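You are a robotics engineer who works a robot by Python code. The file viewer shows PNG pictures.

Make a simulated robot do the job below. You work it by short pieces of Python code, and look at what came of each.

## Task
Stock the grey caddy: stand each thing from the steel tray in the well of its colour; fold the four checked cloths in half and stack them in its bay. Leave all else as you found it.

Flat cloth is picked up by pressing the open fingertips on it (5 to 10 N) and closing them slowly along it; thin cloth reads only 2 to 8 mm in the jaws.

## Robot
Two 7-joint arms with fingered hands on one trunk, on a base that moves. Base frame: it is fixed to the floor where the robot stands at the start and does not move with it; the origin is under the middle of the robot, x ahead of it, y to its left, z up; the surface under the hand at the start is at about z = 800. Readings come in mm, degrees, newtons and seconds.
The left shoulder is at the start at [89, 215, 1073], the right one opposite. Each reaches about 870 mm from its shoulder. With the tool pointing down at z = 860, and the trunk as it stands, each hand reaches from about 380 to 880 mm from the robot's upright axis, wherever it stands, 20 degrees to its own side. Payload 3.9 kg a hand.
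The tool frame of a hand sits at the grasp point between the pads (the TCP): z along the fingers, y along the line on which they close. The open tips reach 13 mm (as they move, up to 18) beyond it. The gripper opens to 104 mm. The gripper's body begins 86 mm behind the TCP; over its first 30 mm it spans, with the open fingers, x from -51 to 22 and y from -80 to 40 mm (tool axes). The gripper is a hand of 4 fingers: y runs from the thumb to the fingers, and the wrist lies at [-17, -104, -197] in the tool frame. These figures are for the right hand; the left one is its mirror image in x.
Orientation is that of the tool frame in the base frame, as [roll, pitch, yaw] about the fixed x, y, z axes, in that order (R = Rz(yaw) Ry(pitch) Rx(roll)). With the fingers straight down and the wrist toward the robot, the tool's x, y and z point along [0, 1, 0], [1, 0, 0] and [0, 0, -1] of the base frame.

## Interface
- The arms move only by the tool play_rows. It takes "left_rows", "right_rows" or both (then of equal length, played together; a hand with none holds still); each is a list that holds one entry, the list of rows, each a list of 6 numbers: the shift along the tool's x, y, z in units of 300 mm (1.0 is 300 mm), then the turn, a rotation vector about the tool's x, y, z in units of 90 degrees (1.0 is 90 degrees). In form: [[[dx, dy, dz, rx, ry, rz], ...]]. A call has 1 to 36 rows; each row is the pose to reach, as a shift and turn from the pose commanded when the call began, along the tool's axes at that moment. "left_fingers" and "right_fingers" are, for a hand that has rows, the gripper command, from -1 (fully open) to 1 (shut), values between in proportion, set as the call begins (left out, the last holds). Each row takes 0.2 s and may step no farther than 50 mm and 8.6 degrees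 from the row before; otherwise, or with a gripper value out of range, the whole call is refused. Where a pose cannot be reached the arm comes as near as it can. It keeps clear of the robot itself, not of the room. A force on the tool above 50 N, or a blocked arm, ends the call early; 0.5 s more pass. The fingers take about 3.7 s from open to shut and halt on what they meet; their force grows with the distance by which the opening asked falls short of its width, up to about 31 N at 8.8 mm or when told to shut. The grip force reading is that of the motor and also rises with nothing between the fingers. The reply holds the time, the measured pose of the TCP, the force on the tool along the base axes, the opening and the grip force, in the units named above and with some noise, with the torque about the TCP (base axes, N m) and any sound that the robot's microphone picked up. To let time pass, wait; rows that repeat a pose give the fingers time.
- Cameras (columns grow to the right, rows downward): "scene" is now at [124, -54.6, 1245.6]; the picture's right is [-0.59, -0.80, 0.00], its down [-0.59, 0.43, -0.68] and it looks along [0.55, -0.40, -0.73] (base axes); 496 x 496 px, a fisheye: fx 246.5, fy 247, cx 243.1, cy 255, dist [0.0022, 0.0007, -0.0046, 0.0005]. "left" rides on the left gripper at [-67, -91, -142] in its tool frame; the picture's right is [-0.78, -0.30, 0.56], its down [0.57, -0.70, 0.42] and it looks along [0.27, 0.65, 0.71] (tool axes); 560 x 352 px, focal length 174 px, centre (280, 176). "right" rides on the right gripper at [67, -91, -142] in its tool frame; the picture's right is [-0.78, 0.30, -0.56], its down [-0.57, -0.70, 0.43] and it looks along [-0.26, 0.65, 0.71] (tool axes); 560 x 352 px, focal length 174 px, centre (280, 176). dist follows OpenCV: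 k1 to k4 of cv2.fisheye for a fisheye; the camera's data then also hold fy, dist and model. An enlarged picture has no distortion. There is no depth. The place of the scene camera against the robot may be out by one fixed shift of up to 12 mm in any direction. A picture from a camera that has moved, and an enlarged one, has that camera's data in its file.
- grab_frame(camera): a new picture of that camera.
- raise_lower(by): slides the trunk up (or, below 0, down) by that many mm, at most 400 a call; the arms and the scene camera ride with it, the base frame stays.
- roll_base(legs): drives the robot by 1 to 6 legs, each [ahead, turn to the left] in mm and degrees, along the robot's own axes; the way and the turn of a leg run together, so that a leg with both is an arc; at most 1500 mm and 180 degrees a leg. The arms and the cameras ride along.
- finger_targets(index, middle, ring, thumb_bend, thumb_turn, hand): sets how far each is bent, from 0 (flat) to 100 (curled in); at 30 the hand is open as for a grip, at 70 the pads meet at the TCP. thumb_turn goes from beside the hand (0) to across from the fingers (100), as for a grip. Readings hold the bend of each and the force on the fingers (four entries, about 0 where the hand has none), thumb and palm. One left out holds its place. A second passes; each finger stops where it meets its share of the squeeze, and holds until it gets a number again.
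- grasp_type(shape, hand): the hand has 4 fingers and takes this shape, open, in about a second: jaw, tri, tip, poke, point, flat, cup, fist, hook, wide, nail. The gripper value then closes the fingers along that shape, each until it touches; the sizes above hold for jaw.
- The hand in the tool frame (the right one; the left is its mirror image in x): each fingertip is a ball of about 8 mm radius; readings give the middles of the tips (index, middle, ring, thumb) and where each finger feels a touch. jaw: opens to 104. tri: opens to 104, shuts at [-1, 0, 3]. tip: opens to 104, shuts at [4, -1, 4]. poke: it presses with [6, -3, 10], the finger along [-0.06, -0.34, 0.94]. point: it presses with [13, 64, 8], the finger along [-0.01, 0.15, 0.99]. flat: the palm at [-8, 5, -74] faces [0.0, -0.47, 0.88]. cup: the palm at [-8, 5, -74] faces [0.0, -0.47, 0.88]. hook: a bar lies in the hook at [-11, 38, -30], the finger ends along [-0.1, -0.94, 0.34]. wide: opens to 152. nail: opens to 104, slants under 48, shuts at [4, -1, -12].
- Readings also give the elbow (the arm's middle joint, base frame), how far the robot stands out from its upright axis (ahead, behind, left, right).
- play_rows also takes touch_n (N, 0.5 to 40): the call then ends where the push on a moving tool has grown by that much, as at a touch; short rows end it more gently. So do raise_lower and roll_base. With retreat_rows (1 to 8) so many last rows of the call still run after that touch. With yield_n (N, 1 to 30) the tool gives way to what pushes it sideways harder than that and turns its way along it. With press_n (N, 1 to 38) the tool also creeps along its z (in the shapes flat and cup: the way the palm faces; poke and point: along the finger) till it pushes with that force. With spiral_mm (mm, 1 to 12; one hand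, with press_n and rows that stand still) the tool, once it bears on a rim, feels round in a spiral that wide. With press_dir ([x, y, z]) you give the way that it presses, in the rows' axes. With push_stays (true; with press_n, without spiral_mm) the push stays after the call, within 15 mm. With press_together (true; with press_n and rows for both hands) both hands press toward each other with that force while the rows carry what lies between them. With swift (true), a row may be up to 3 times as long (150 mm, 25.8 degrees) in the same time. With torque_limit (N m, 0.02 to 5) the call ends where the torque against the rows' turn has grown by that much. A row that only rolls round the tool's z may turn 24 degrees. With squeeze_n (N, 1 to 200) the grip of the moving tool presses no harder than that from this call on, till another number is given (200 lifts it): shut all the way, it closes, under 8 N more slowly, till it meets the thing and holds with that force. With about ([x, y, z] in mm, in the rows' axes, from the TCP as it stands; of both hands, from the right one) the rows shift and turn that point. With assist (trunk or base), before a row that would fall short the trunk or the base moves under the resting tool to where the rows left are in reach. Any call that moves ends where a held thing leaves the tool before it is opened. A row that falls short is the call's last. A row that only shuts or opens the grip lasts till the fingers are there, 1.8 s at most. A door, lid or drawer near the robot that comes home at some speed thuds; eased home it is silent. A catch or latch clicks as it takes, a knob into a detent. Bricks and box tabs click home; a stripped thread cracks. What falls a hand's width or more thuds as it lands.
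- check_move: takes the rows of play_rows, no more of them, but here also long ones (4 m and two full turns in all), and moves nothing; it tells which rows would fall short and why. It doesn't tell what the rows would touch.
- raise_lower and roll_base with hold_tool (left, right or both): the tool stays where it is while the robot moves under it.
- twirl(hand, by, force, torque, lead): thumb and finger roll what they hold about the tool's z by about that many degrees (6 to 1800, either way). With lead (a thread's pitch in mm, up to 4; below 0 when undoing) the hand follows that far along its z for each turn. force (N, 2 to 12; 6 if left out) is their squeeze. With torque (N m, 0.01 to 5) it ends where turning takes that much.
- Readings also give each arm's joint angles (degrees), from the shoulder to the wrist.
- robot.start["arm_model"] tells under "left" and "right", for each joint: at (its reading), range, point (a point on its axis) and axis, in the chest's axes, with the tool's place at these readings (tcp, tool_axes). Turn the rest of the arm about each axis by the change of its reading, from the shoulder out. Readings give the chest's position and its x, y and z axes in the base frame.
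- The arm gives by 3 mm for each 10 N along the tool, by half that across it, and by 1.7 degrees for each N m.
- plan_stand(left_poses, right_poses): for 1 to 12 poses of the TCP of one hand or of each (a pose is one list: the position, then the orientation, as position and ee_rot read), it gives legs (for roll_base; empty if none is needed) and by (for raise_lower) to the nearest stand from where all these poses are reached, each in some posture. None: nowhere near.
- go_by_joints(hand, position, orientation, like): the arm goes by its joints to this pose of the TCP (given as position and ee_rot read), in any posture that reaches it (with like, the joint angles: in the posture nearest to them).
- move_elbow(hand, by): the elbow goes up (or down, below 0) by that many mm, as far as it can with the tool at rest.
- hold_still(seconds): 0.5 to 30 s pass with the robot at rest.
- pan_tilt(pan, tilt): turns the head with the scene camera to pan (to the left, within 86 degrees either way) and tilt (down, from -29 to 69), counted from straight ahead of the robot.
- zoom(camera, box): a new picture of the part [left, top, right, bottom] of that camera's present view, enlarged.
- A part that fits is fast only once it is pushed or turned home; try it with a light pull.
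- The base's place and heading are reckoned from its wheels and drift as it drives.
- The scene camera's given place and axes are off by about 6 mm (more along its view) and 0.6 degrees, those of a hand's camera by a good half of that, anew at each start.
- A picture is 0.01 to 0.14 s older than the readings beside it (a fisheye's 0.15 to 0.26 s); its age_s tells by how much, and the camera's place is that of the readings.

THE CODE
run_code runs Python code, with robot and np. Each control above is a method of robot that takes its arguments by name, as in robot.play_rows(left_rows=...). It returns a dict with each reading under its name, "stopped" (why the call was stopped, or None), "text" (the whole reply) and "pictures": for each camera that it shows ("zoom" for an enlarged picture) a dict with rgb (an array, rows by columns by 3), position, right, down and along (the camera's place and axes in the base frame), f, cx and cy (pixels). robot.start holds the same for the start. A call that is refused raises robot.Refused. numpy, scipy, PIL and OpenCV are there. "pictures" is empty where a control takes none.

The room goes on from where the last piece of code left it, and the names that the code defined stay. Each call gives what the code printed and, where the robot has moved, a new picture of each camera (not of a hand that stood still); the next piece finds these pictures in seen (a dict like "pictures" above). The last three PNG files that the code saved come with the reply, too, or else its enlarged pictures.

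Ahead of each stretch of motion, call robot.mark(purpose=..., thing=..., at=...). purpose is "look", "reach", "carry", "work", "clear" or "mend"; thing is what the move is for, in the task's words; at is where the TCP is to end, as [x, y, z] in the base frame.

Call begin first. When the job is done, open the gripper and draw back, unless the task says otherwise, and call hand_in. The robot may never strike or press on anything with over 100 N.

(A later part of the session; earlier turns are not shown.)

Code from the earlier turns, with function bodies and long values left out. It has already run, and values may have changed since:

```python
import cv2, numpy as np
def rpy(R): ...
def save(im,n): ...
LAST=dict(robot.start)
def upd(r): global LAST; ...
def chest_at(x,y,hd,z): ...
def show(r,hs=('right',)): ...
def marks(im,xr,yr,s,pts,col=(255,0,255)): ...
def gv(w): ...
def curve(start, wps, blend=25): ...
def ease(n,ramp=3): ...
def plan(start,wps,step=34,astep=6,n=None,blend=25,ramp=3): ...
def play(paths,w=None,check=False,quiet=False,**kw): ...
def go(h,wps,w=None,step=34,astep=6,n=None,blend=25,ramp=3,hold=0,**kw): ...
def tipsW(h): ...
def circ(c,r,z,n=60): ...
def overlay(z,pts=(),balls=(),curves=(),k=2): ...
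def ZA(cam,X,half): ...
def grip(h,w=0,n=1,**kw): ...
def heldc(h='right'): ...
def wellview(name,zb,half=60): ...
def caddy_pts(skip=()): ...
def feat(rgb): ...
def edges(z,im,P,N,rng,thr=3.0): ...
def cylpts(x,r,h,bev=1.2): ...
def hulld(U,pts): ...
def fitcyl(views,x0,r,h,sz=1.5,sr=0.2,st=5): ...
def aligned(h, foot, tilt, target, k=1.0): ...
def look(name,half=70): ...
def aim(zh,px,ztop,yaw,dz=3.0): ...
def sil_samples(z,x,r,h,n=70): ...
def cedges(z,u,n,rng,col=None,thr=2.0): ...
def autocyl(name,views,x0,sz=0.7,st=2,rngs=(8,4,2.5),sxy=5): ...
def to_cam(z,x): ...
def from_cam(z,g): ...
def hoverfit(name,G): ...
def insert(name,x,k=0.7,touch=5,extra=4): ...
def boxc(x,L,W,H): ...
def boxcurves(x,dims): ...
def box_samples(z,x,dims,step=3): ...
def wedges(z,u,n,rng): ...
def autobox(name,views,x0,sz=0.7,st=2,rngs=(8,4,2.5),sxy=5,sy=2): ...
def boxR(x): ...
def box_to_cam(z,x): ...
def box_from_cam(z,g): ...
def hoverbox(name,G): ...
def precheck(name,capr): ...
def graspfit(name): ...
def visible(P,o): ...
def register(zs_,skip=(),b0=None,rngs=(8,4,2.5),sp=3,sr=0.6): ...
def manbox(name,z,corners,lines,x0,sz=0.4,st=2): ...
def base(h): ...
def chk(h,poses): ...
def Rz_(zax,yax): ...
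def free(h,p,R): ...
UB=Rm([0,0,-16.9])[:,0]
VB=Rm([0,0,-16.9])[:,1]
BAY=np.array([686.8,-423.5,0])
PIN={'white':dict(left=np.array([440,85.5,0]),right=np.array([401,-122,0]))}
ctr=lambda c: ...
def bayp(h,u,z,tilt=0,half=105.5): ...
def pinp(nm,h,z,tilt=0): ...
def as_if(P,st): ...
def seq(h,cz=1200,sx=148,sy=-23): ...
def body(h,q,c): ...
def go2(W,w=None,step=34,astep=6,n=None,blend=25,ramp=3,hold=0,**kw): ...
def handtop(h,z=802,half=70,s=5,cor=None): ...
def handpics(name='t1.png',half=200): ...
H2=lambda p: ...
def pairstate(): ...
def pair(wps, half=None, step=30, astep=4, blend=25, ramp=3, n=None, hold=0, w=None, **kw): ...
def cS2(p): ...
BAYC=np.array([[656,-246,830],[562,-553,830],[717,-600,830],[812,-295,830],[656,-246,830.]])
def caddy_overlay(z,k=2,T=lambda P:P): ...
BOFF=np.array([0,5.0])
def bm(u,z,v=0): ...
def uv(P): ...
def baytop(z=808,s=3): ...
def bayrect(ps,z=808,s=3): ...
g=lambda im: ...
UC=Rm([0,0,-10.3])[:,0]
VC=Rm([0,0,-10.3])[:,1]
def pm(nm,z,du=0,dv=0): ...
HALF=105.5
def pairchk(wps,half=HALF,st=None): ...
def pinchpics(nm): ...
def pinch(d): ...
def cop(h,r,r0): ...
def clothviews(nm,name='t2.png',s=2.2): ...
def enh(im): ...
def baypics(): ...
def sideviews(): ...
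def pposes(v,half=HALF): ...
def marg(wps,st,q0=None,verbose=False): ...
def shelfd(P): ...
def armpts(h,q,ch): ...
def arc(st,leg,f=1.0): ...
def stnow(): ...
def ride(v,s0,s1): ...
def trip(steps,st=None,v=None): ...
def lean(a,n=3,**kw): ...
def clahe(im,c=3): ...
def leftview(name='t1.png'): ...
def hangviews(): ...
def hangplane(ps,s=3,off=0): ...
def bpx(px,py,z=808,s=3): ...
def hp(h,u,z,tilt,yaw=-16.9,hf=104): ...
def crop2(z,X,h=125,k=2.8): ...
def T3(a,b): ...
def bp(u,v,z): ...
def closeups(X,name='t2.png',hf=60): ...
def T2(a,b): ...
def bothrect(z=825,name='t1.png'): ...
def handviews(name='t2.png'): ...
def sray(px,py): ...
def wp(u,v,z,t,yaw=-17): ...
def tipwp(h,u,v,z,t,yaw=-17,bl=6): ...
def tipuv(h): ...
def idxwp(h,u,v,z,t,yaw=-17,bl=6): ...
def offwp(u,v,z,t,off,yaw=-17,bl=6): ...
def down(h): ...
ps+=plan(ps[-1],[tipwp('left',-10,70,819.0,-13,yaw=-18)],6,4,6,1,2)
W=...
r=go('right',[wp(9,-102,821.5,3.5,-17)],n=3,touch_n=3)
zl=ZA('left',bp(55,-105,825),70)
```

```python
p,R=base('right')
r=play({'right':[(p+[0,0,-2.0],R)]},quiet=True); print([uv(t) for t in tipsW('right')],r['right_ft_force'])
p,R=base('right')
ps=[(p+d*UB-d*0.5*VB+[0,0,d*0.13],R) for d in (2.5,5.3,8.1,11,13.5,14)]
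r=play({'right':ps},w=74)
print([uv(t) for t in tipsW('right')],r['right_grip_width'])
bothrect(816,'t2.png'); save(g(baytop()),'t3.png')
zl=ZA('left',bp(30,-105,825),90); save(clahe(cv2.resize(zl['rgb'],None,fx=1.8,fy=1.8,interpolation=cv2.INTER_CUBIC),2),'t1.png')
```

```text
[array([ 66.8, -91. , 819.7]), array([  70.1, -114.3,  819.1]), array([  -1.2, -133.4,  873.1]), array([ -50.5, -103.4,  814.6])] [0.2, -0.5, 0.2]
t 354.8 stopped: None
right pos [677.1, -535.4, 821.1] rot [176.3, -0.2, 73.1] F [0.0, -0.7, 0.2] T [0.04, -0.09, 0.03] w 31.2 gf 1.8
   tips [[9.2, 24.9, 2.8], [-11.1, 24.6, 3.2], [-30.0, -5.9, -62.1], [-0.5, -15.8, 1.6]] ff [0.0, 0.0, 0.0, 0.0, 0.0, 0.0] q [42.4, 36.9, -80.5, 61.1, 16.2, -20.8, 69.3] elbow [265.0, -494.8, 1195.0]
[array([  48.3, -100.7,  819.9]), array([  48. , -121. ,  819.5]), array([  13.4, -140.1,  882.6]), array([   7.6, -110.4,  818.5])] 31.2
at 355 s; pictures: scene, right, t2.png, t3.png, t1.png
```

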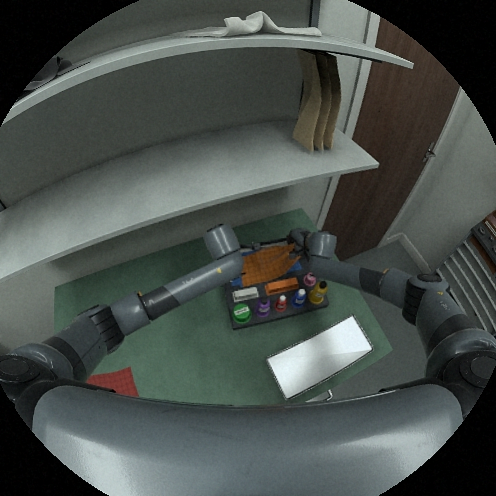

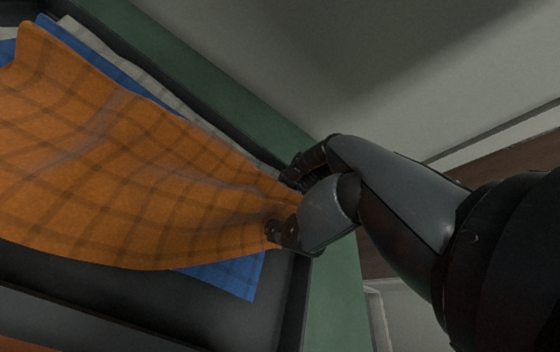

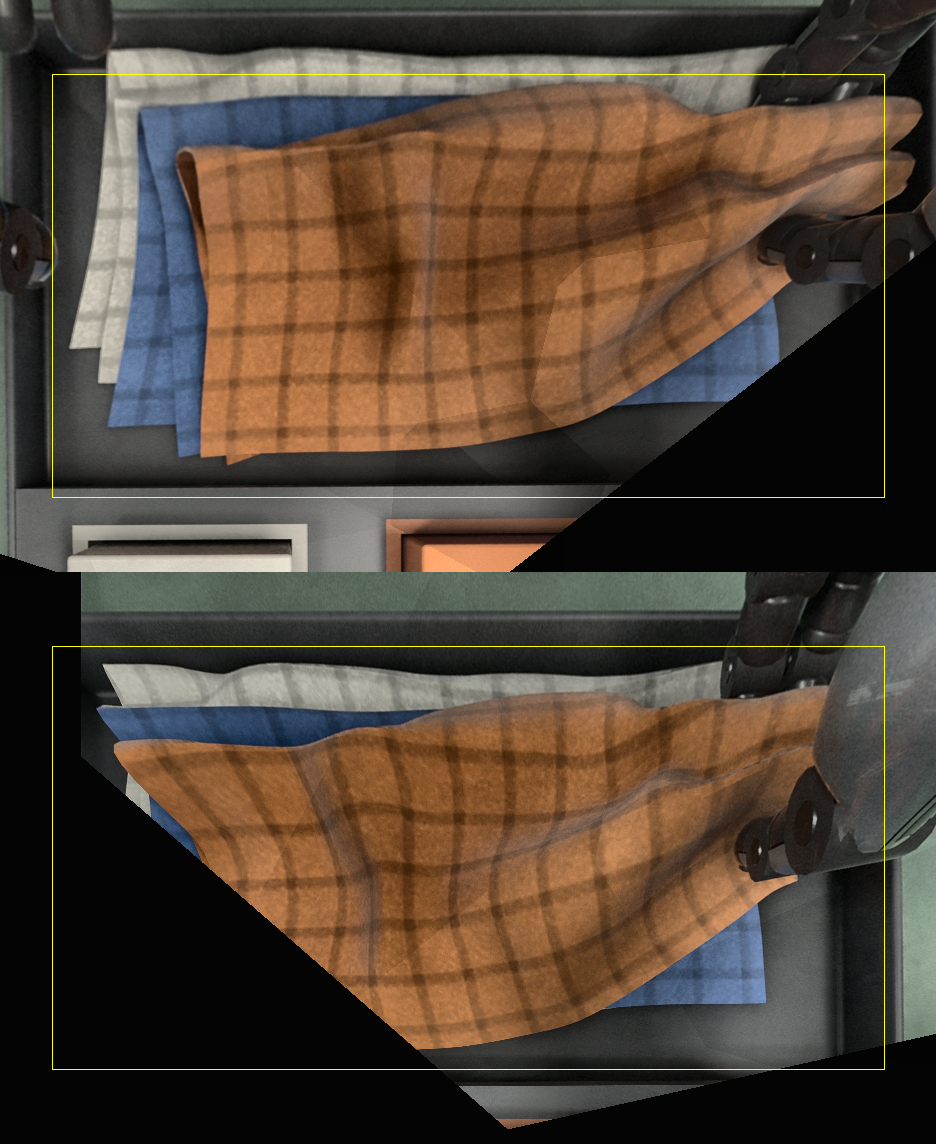

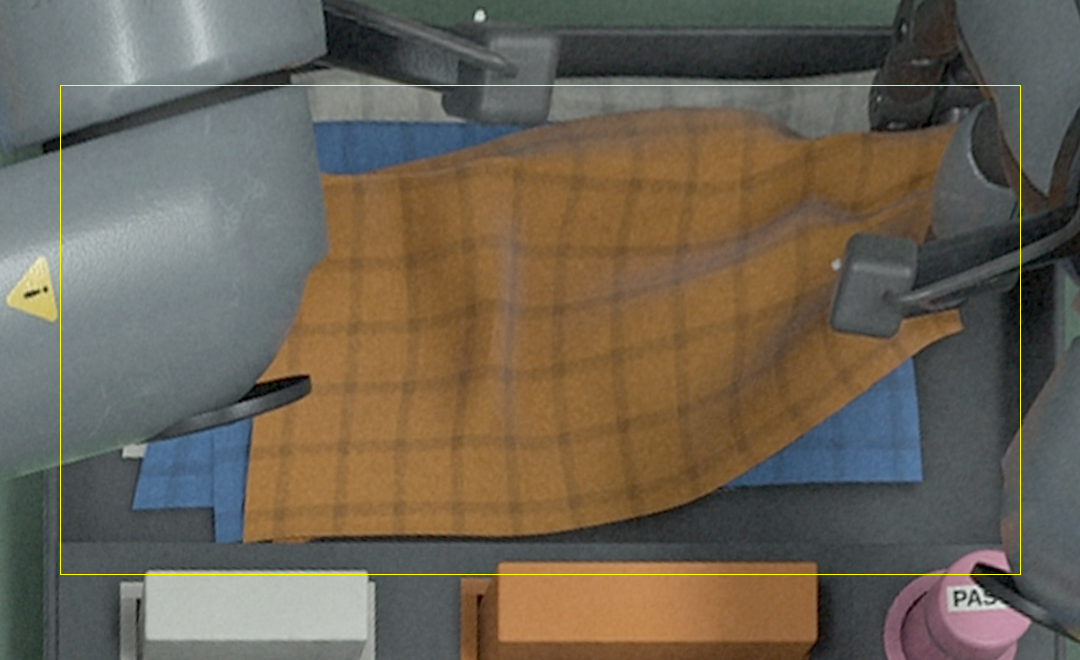

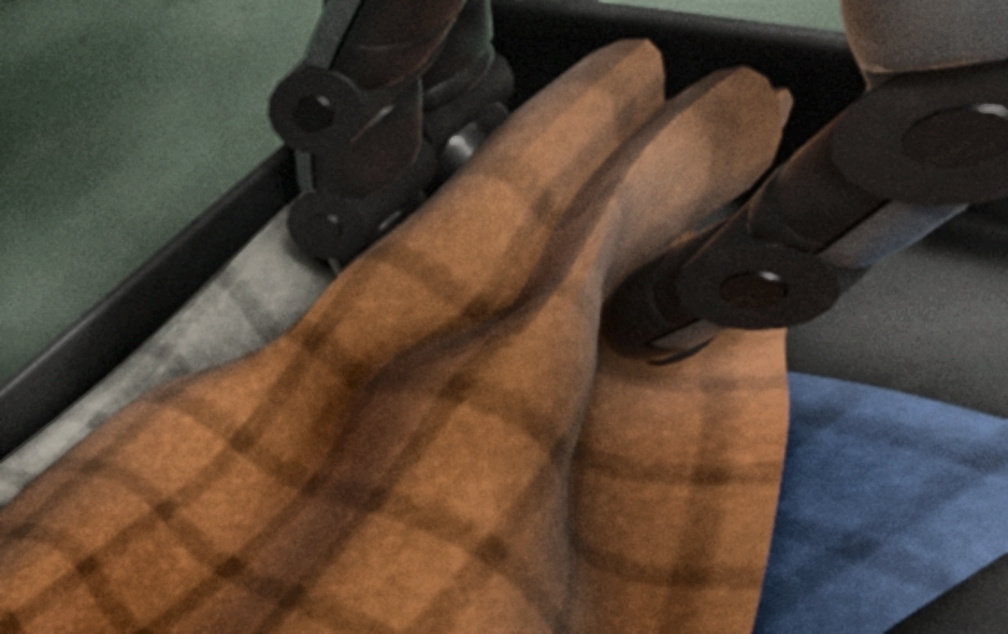

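```python
print(r['text'][:900])
b=ZA('scene',bp(10,-90,828),41)
save(clahe(crop2(b,bp(10,-90,828),170,2.6),2),'t2.png')
zr=ZA('right',bp(20,-105,825),110); save(clahe(cv2.resize(zr['rgb'],None,fx=1.8,fy=1.8,interpolation=cv2.INTER_CUBIC),2),'t1.png')
```

```text
time_s: 354.8
left_position: [739.8, -299.0, 890.9]
left_ee_rot: [-176.3, -0.1, 68.1]
left_ft_force: [0.3, 0.0, 0.2]
left_ft_torque: [0.01, 0.04, -0.01]
left_grip_width: 43.6
left_finger_force: 0.1
left_shape: tri
left_bend: [53.0, 53.0, 95.0, 53.0, 100.0]
left_finger forces: [0.0, 0.0, 0.0, 0.0, 0.0, 0.0]
left_fingertips: [[-10.3, 29.5, 3.5], [11.0, 30.1, 5.1], [30.0, -7.8, -53.6], [0.2, -31.3, 2.3]]
left_joint angles: [30.5, 22.3, -56.7, 81.7, 6.2, -67.6, 71.1]
left_elbow: [556.0, 80.0, 1138.0]
right_position: [677.1, -535.4, 821.1]
right_ee_rot: [176.3, -0.2, 73.1]
right_ft_force: [0.0, -0.7, 0.2]
right_ft_torque: [0.04, -0.09, 0.03]
right_grip_width: 31.2
right_finger_force: 1.8
right_shape: tri
right_bend: [57.0, 57.0, 100.0, 61.0, 100.0]
right_finger forces: [0.0, 0.0, 0.0, 0.0, 0.0, 0.0]
right_fingertips: [[9.2, 24.9, 2.8], [-11.1, 24.6, 3.2], [-30.0, -5.9, -62.1], [-0.5, -15.8, 1
at 355 s; pictures: t2.png, t1.png
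```

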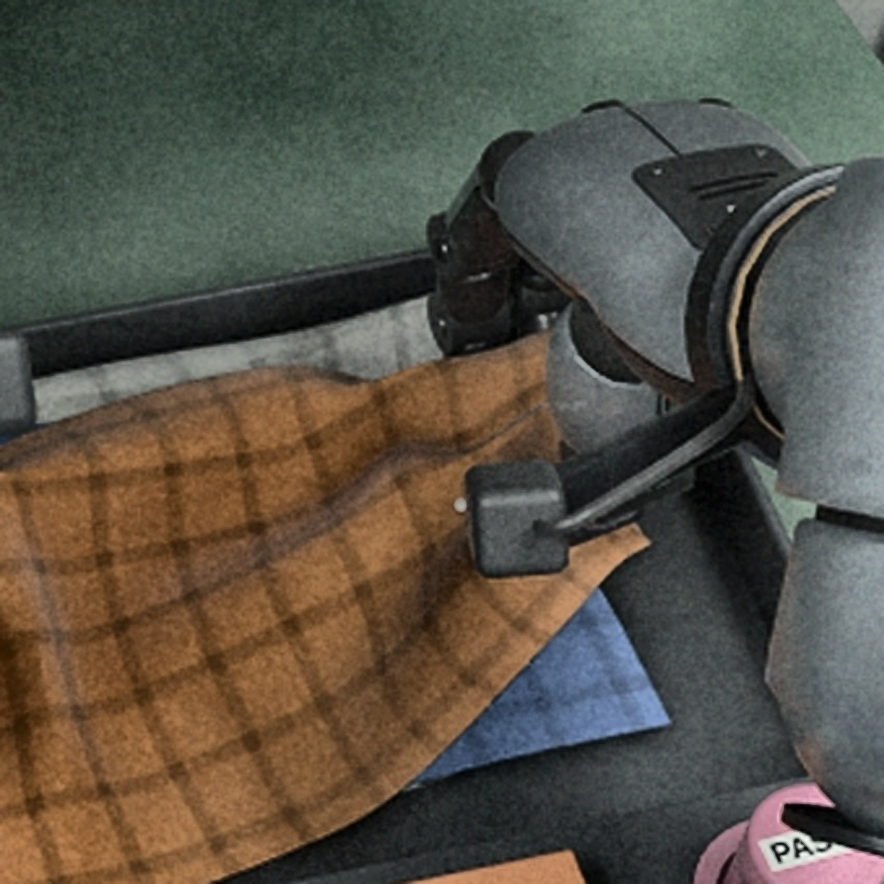

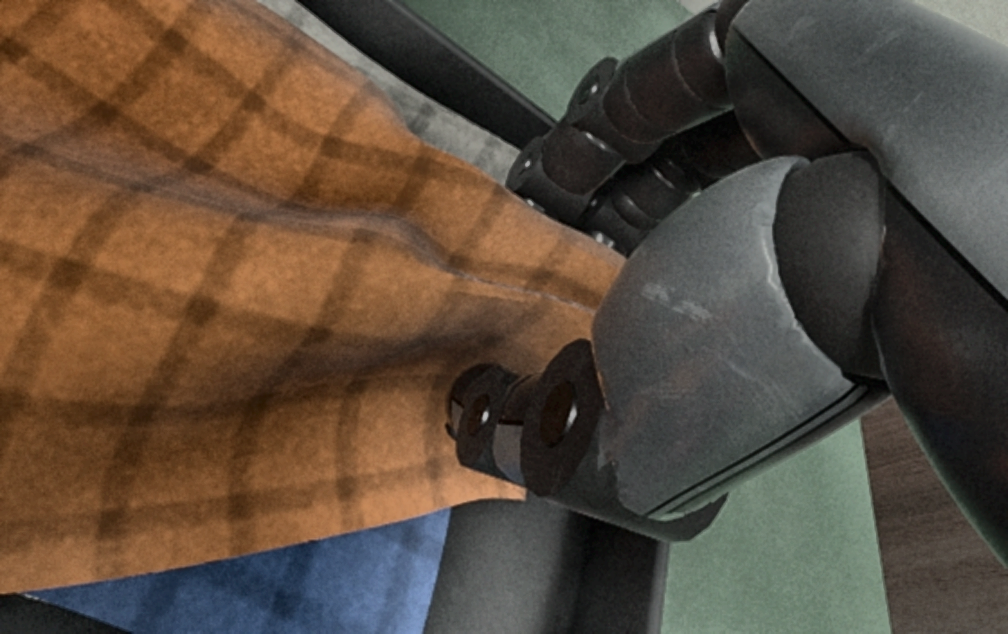

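```python
save(baytop(),'t1.png')
bothrect(825,'t2.png')
zl,zr=closeups(bp(10,-110,825),'t3.png',70)
print(tipsW('right'),[uv(t) for t in tipsW('right')])
print(BAY,UB,VB,BOFF,UC,VC,PIN,HALF)
```

```text
[array([ 703.72, -533.87,  819.94]), array([ 697.56, -553.21,  819.46]), array([ 658.85, -561.43,  882.58]), array([ 661.97, -531.32,  818.48])] [array([  48.3, -100.7,  819.9]), array([  48. , -121. ,  819.5]), array([  13.4, -140.1,  882.6]), array([   7.6, -110.4,  818.5])]
[ 686.8 -423.5    0. ] [ 0.96 -0.29 -0.  ] [0.29 0.96 0.  ] [0. 5.] [ 0.98 -0.18 -0.  ] [0.18 0.98 0.  ] {'white': {'left': array([440. ,  85.5,   0. ]), 'right': array([ 401, -122,    0])}, 'red': {'left': array([487.95, 401.77,   0.  ]), 'right': array([448.95, 194.27,   0.  ])}, 'blue': {'left': array([746.58,  38.79,   0.  ]), 'right': array([ 707.58, -168.71,    0.  ])}, 'orange': {'left': array([794.84, 355.4 ,   0.  ]), 'right': array([755.84, 147.9 ,   0.  ])}} 105.5
at 355 s; pictures: t1.png, t2.png, t3.png
```

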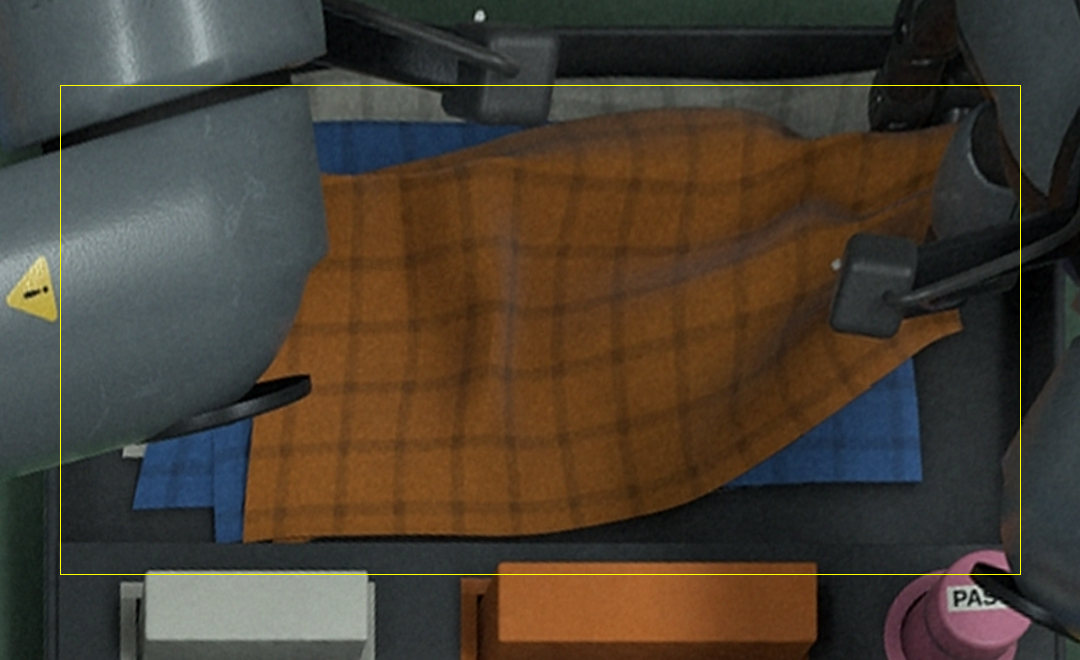

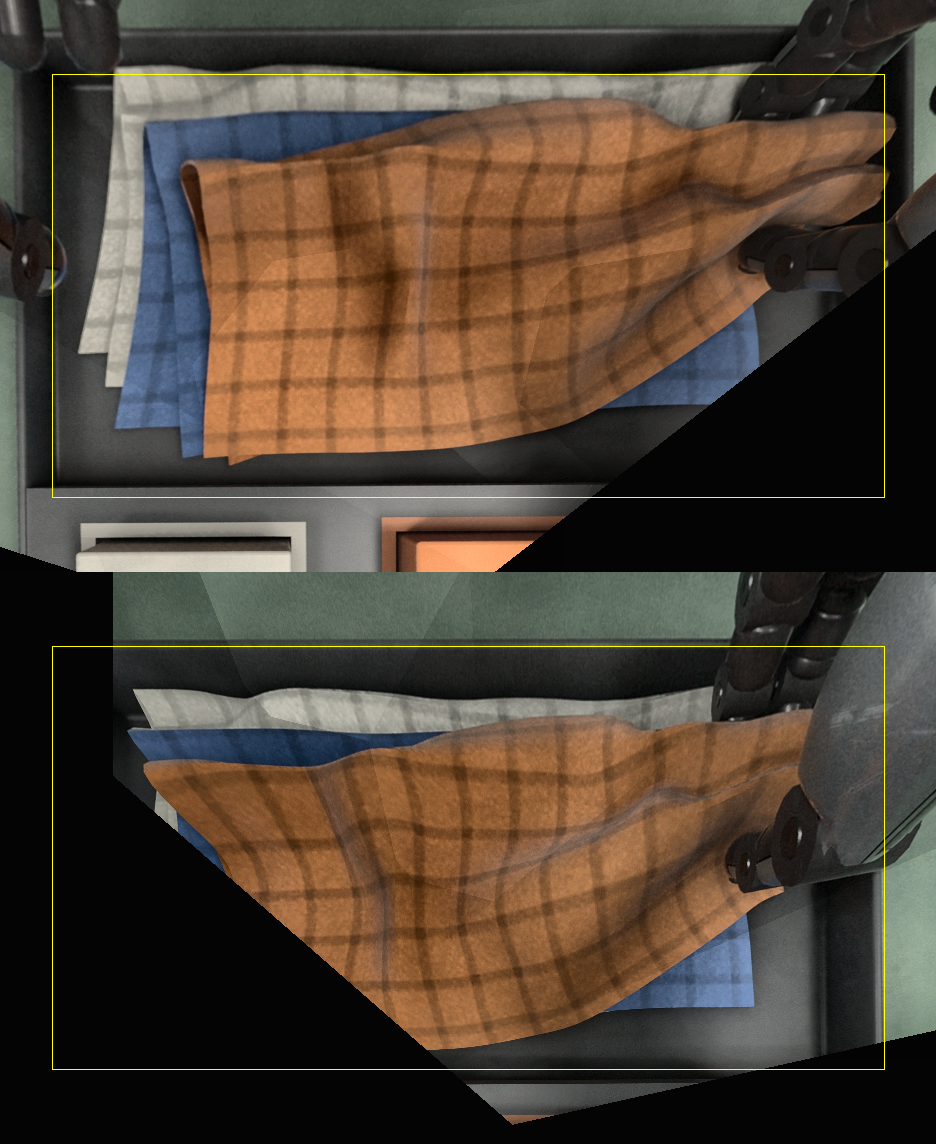

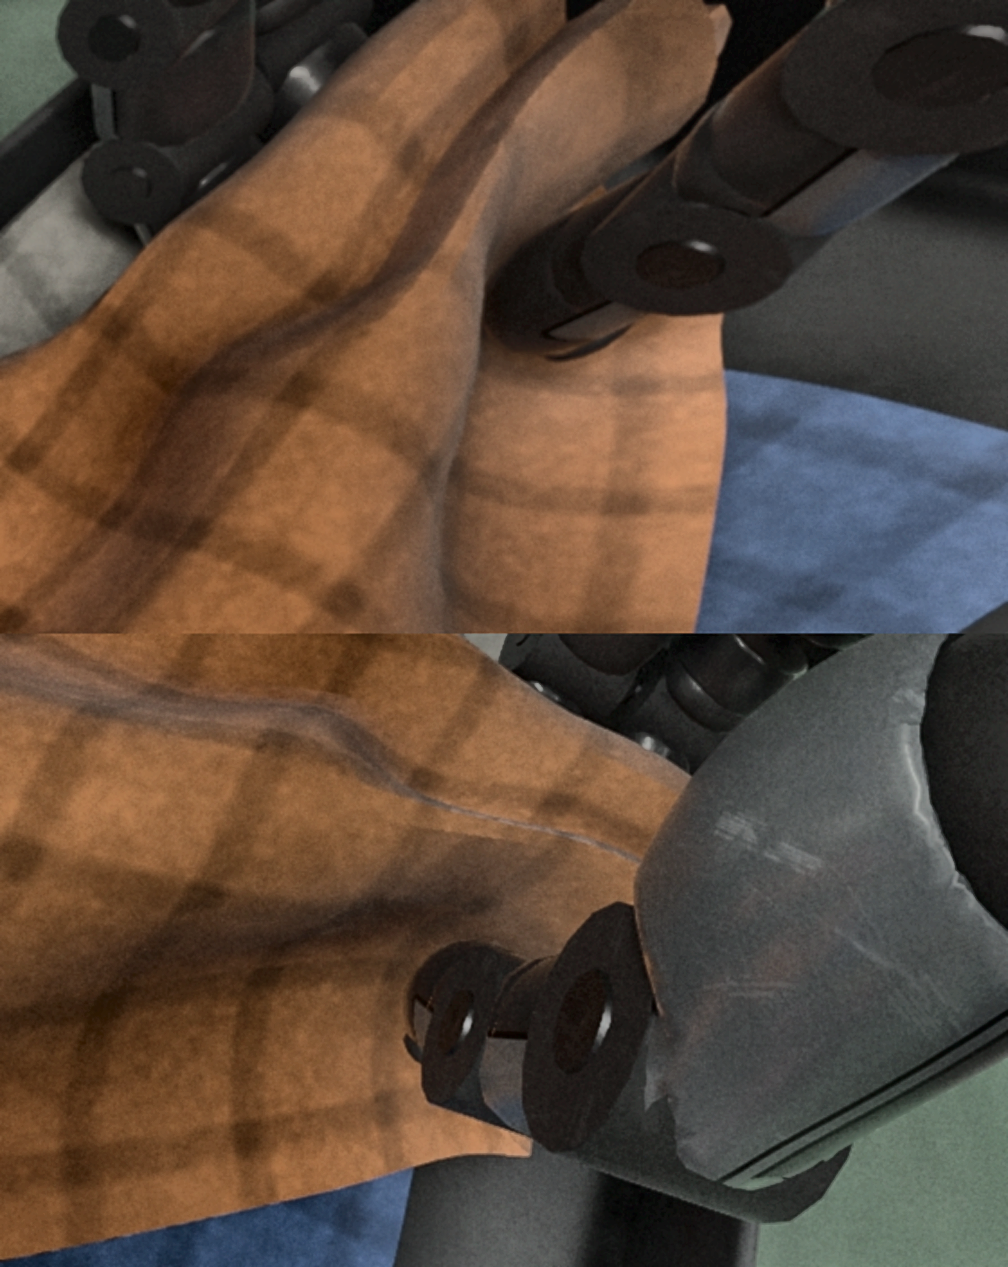

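```python
robot.mark(purpose='mend',thing='orange checked cloth',at=[677,-535,818])
TH=np.array(LAST['right_fingertips'][3])
r=go('right',[offwp(7.6,-110,816.0,2.5,TH)],n=2,hold=3)
print(r.get('right_mean force'),r.get('right_touch'),[uv(t) for t in tipsW('right')])
```

```text
t 356.1 stopped: None
right pos [677.2, -535.0, 818.7] rot [177.3, 0.1, 73.1] F [0.1, -0.7, 1.1] T [0.06, -0.04, 0.04] w 32.8 gf 1.0
   tips [[9.2, 26.2, 3.4], [-10.4, 26.6, 2.8], [-29.7, -7.1, -55.5], [0.3, -19.8, 2.9]] ff [0.0, 0.0, 0.0, 0.0, 0.1, 0.0] q [43.4, 36.5, -81.9, 60.5, 18.5, -21.2, 68.3] elbow [270.0, -494.0, 1197.1]
[0.17, -0.77, 0.93] None [array([  49.6, -100.3,  816.5]), array([  49.9, -119.9,  817.2]), array([  13.5, -139.1,  873.9]), array([   3.6, -109.2,  814.9])]
at 356 s; pictures: scene
```

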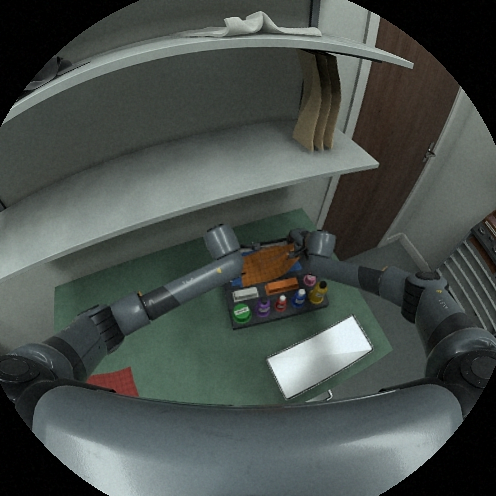

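```python
r=upd(robot.finger_targets(thumb_bend=42,hand='right')); show(r); print(r['right_bend'],r.get('right_touch'),[uv(t) for t in tipsW('right')])
save(baytop(),'t1.png')
bothrect(820,'t2.png')
zl,zr=closeups(bp(-5,-110,825),'t3.png',70)
```

```text
t 357.0 stopped: None
right pos [677.0, -535.2, 818.3] rot [177.3, 0.1, 73.1] F [0.0, -0.6, 0.1] T [0.07, -0.04, 0.05] w 56.8 gf 0.0
   tips [[9.2, 26.2, 3.4], [-10.4, 26.6, 2.8], [-29.7, -7.1, -55.5], [-4.4, -44.0, 3.1]] ff [0.0, 0.1, 0.0, 0.0, 0.0, 0.0] q [43.4, 36.5, -81.9, 60.4, 18.5, -21.2, 68.3] elbow [270.0, -494.0, 1197.1]
[56.0, 56.0, 96.0, 44.0, 100.0] None [array([  49.4, -100.5,  816.1]), array([  49.8, -120.1,  816.8]), array([  13.4, -139.3,  873.5]), array([ -20.7, -114.1,  813.1])]
at 357 s; pictures: scene, right, t1.png, t2.png, t3.png
```

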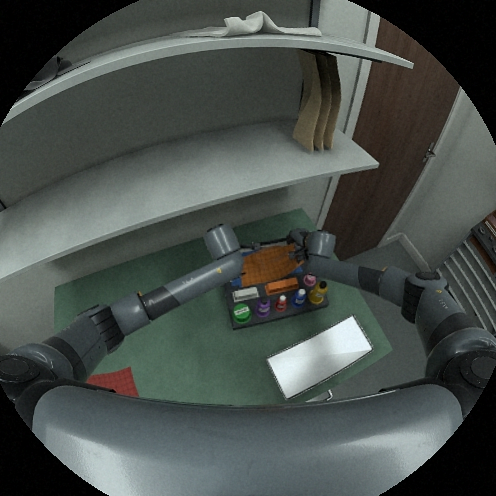

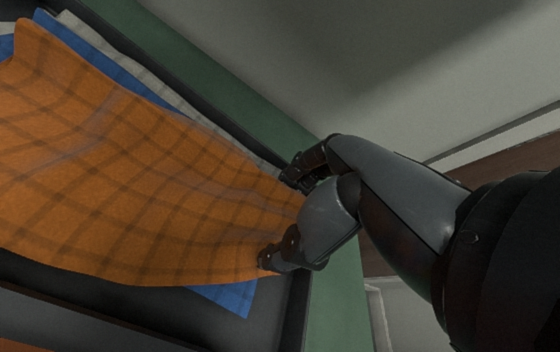

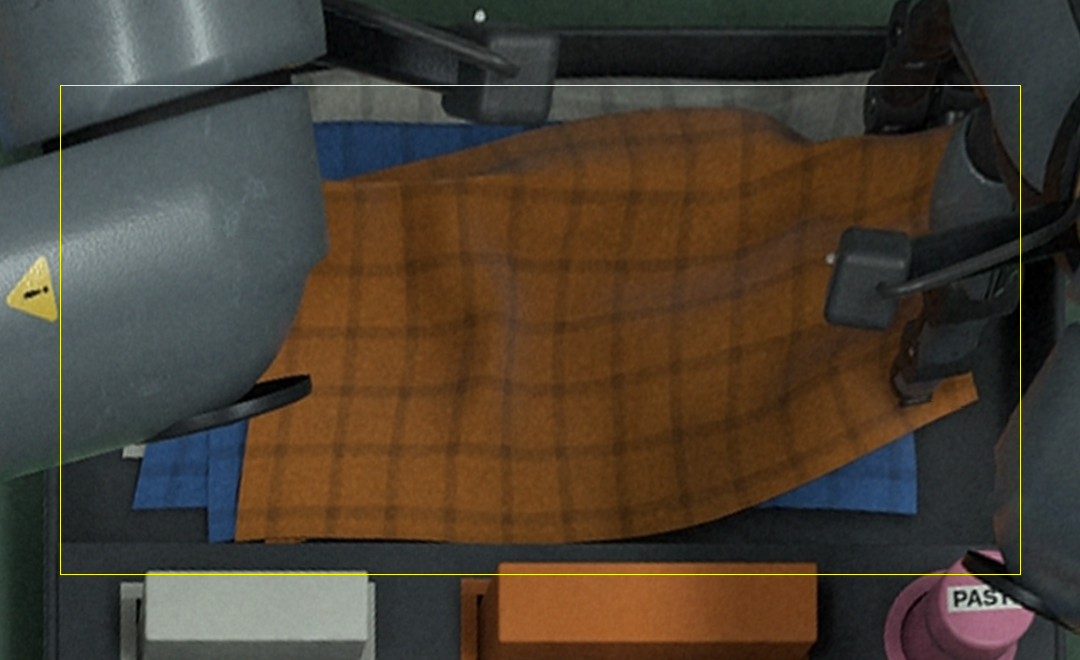

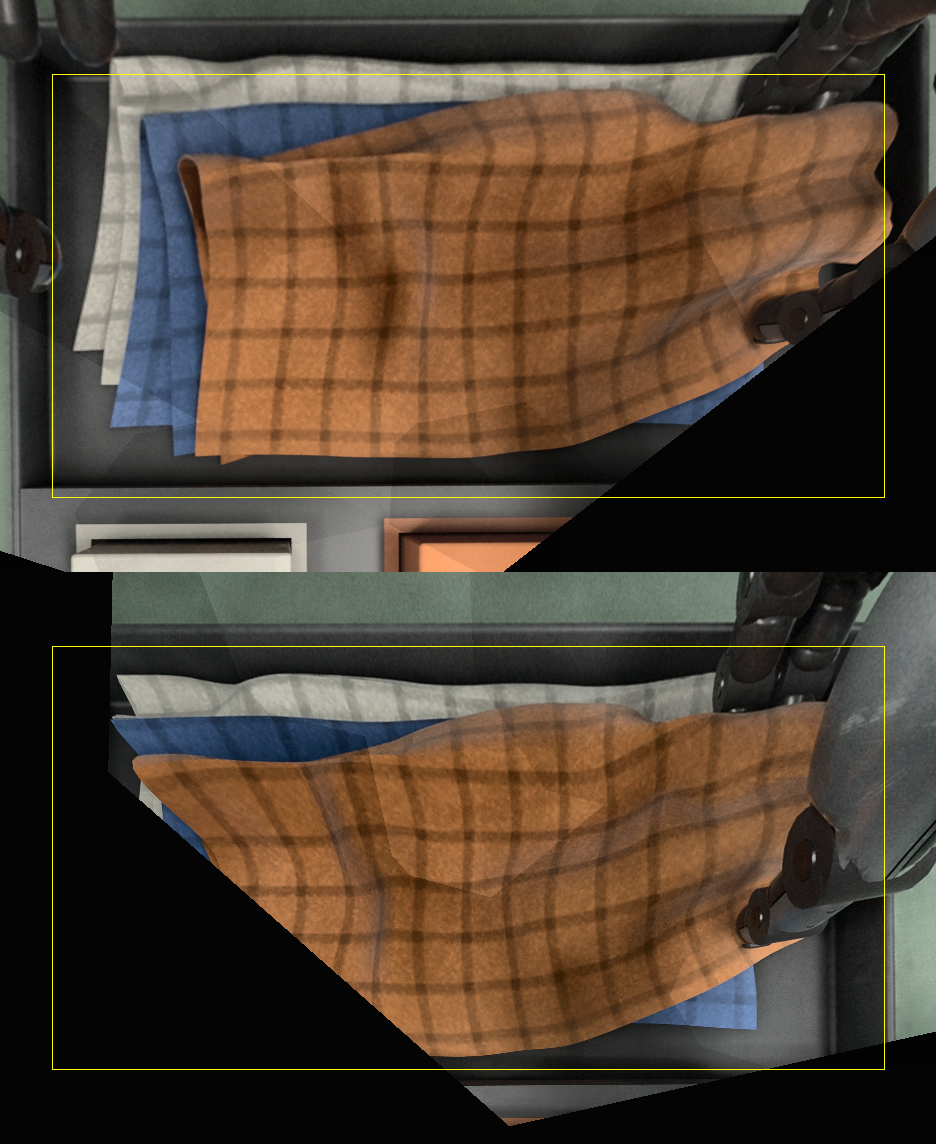

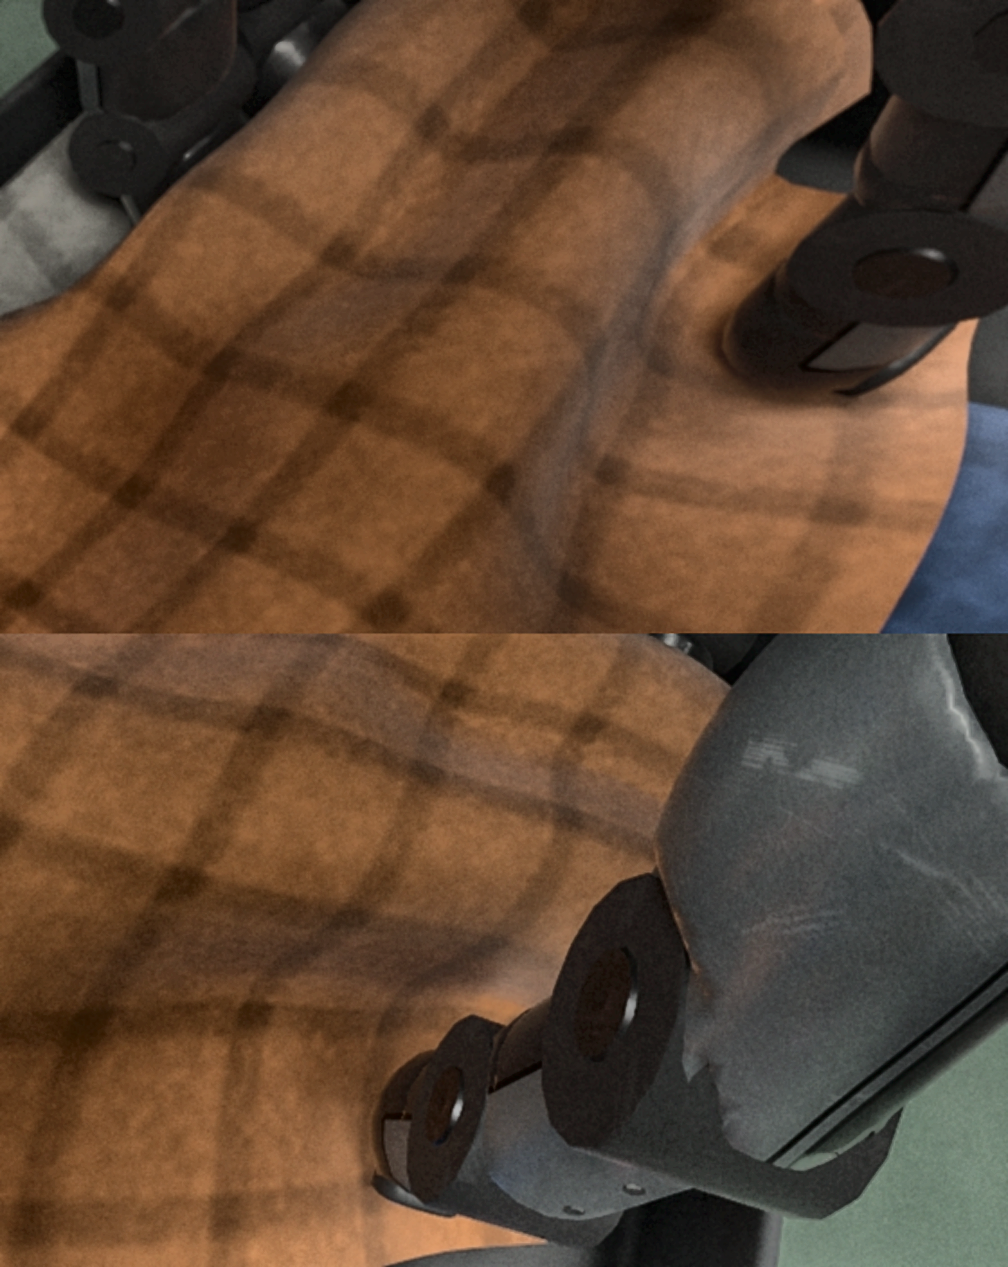

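```python
p,R=base('right')
tgt=p-21*UB+7*VB+[0,0,-1.8]
robot.mark(purpose='mend',thing='orange checked cloth',at=[float(x) for x in tgt])
r=go('right',[(tgt,R)],w=104,n=10,ramp=2,hold=3)
print(r['right_bend'],r.get('right_mean force'),r.get('right_touch'),[uv(t) for t in tipsW('right')])
save(baytop(),'t1.png')
bothrect(820,'t2.png')
zl,zr=closeups(bp(-5,-110,825),'t3.png',80)
```

```text
t 360.9 stopped: None
right pos [659.0, -522.2, 816.3] rot [177.3, 0.1, 73.0] F [0.2, -0.7, -0.2] T [0.07, -0.01, 0.05] w 100.8 gf 0.1
   tips [[11.7, 58.8, 1.8], [-10.7, 59.7, 2.9], [-30.7, -7.3, -54.6], [0.6, -60.3, 0.4]] ff [0.0, 0.0, 0.0, 0.0, 0.0, 0.1] q [40.9, 39.4, -81.2, 66.1, 12.8, -23.3, 72.8] elbow [251.1, -501.9, 1195.8]
[31.0, 30.0, 95.0, 30.0, 98.0] [0.21, -0.73, -0.16] None [array([ 60.9, -90.9, 817.3]), array([  61.8, -113.3,  816.2]), array([  -7.8, -133.1,  870.5]), array([ -58.1, -101.8,  813.1])]
at 361 s; pictures: scene, right, t1.png, t2.png, t3.png
```

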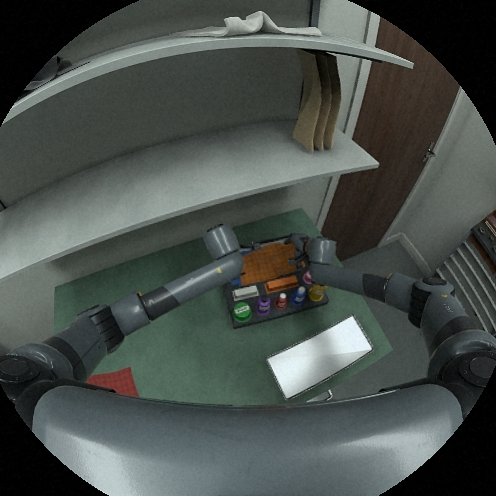

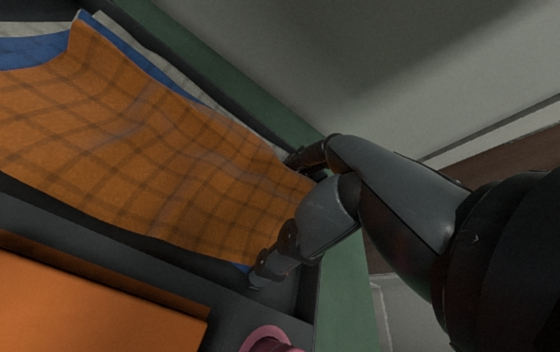

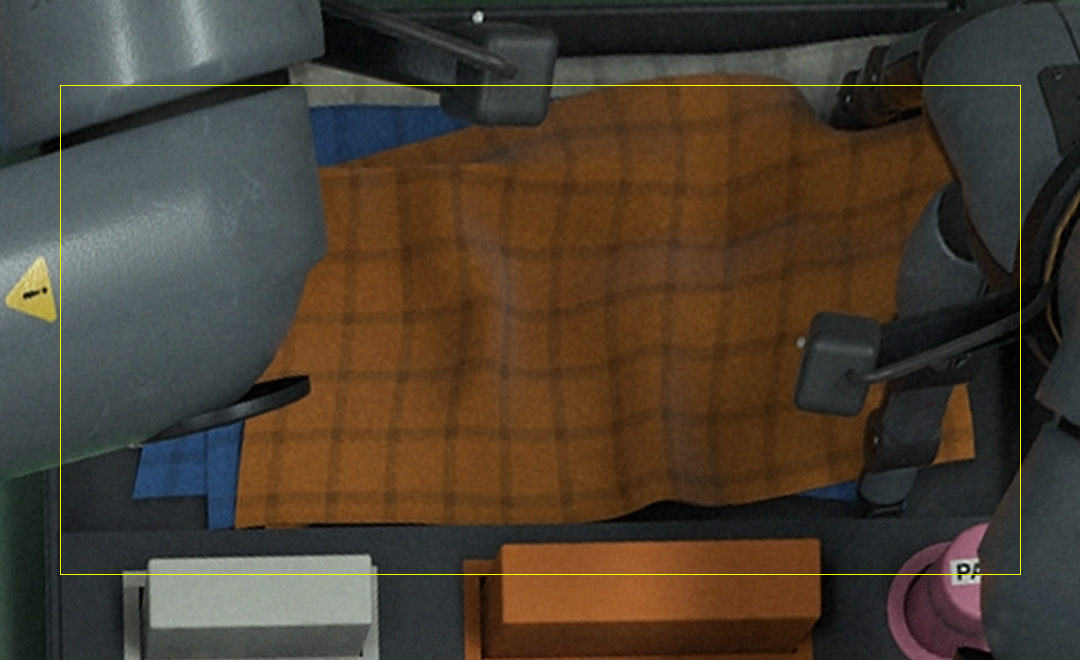

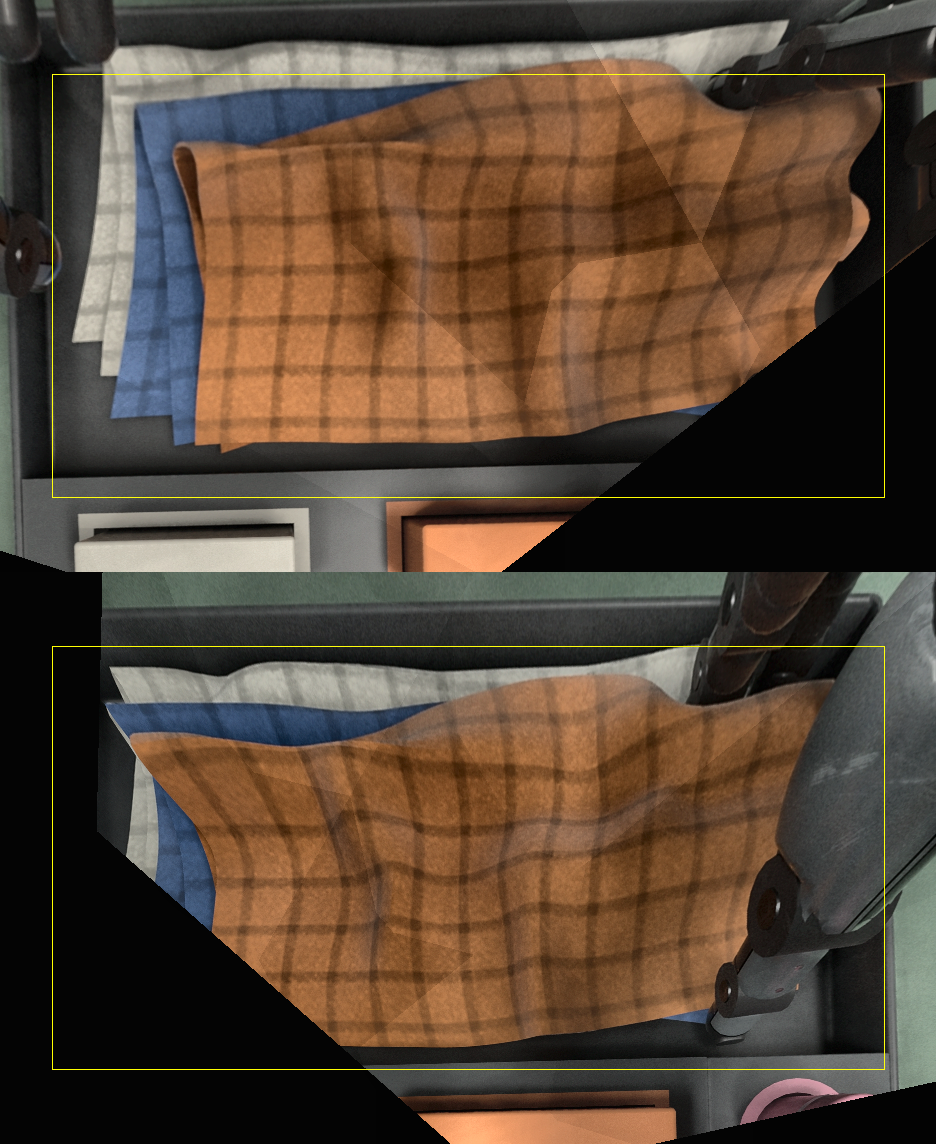

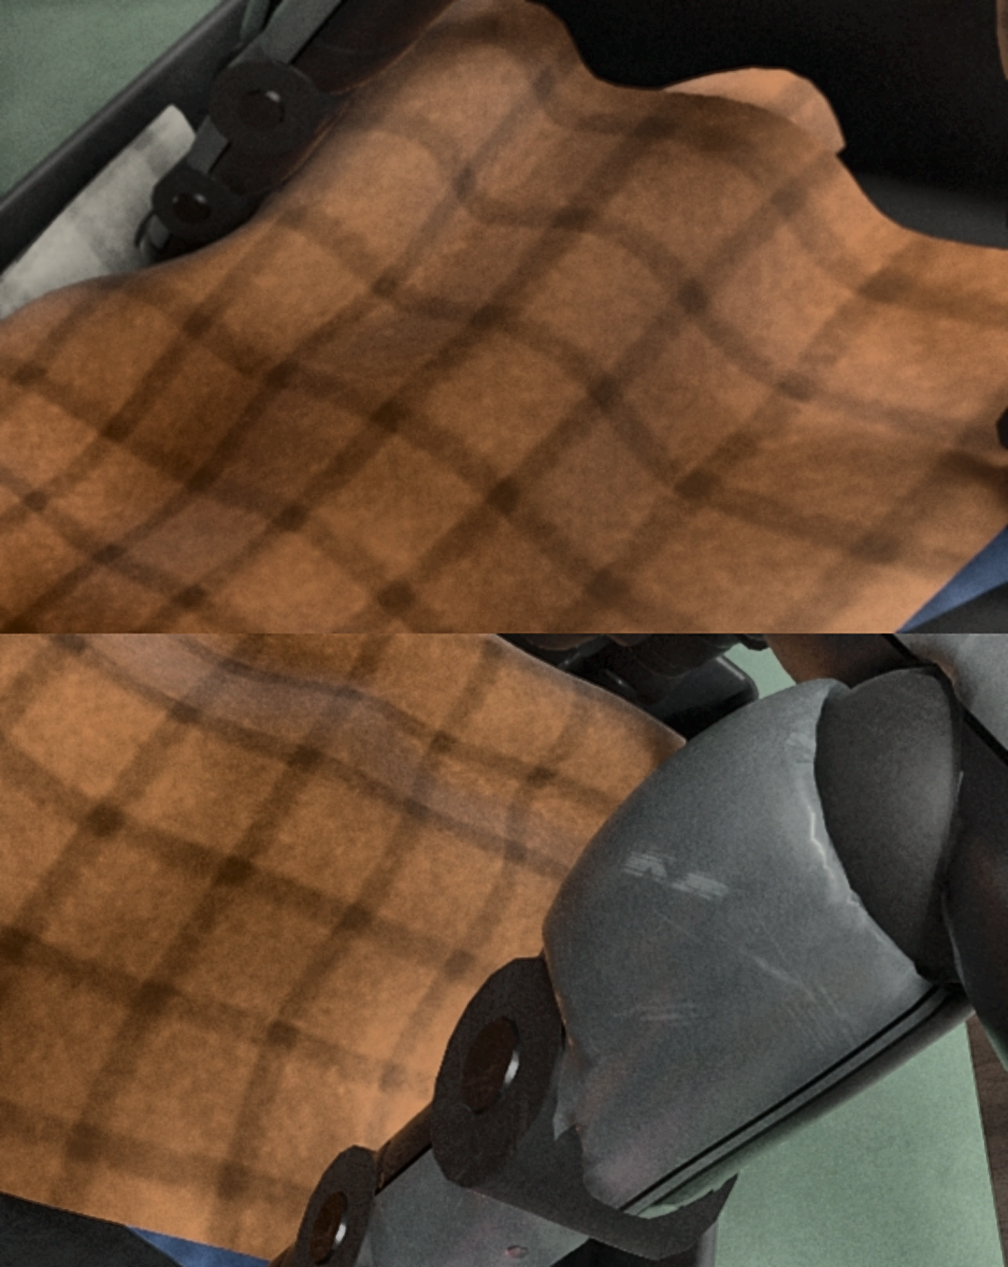

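```python
print(BAYC, np.linalg.norm(UB))
BAY0,UB0,VB0=BAY.copy(),UB.copy(),VB.copy()
a=np.radians(1.0); BAY=BAY0+5.7*UB0+0.7*VB0; UB=np.cos(a)*UB0+np.sin(a)*VB0; VB=-np.sin(a)*UB0+np.cos(a)*VB0
print(BAY,UB,np.degrees(np.arctan2(UB[1],UB[0])))
save(baytop(),'t1.png')
bothrect(807,'t2.png')
```

```text
[[ 656. -246.  830.]
 [ 562. -553.  830.]
 [ 717. -600.  830.]
 [ 812. -295.  830.]
 [ 656. -246.  830.]] 0.9999999999999999
[ 692.46 -424.49    0.  ] [ 0.96 -0.27  0.  ] -15.899999999999997
at 361 s; pictures: t1.png, t2.png
```

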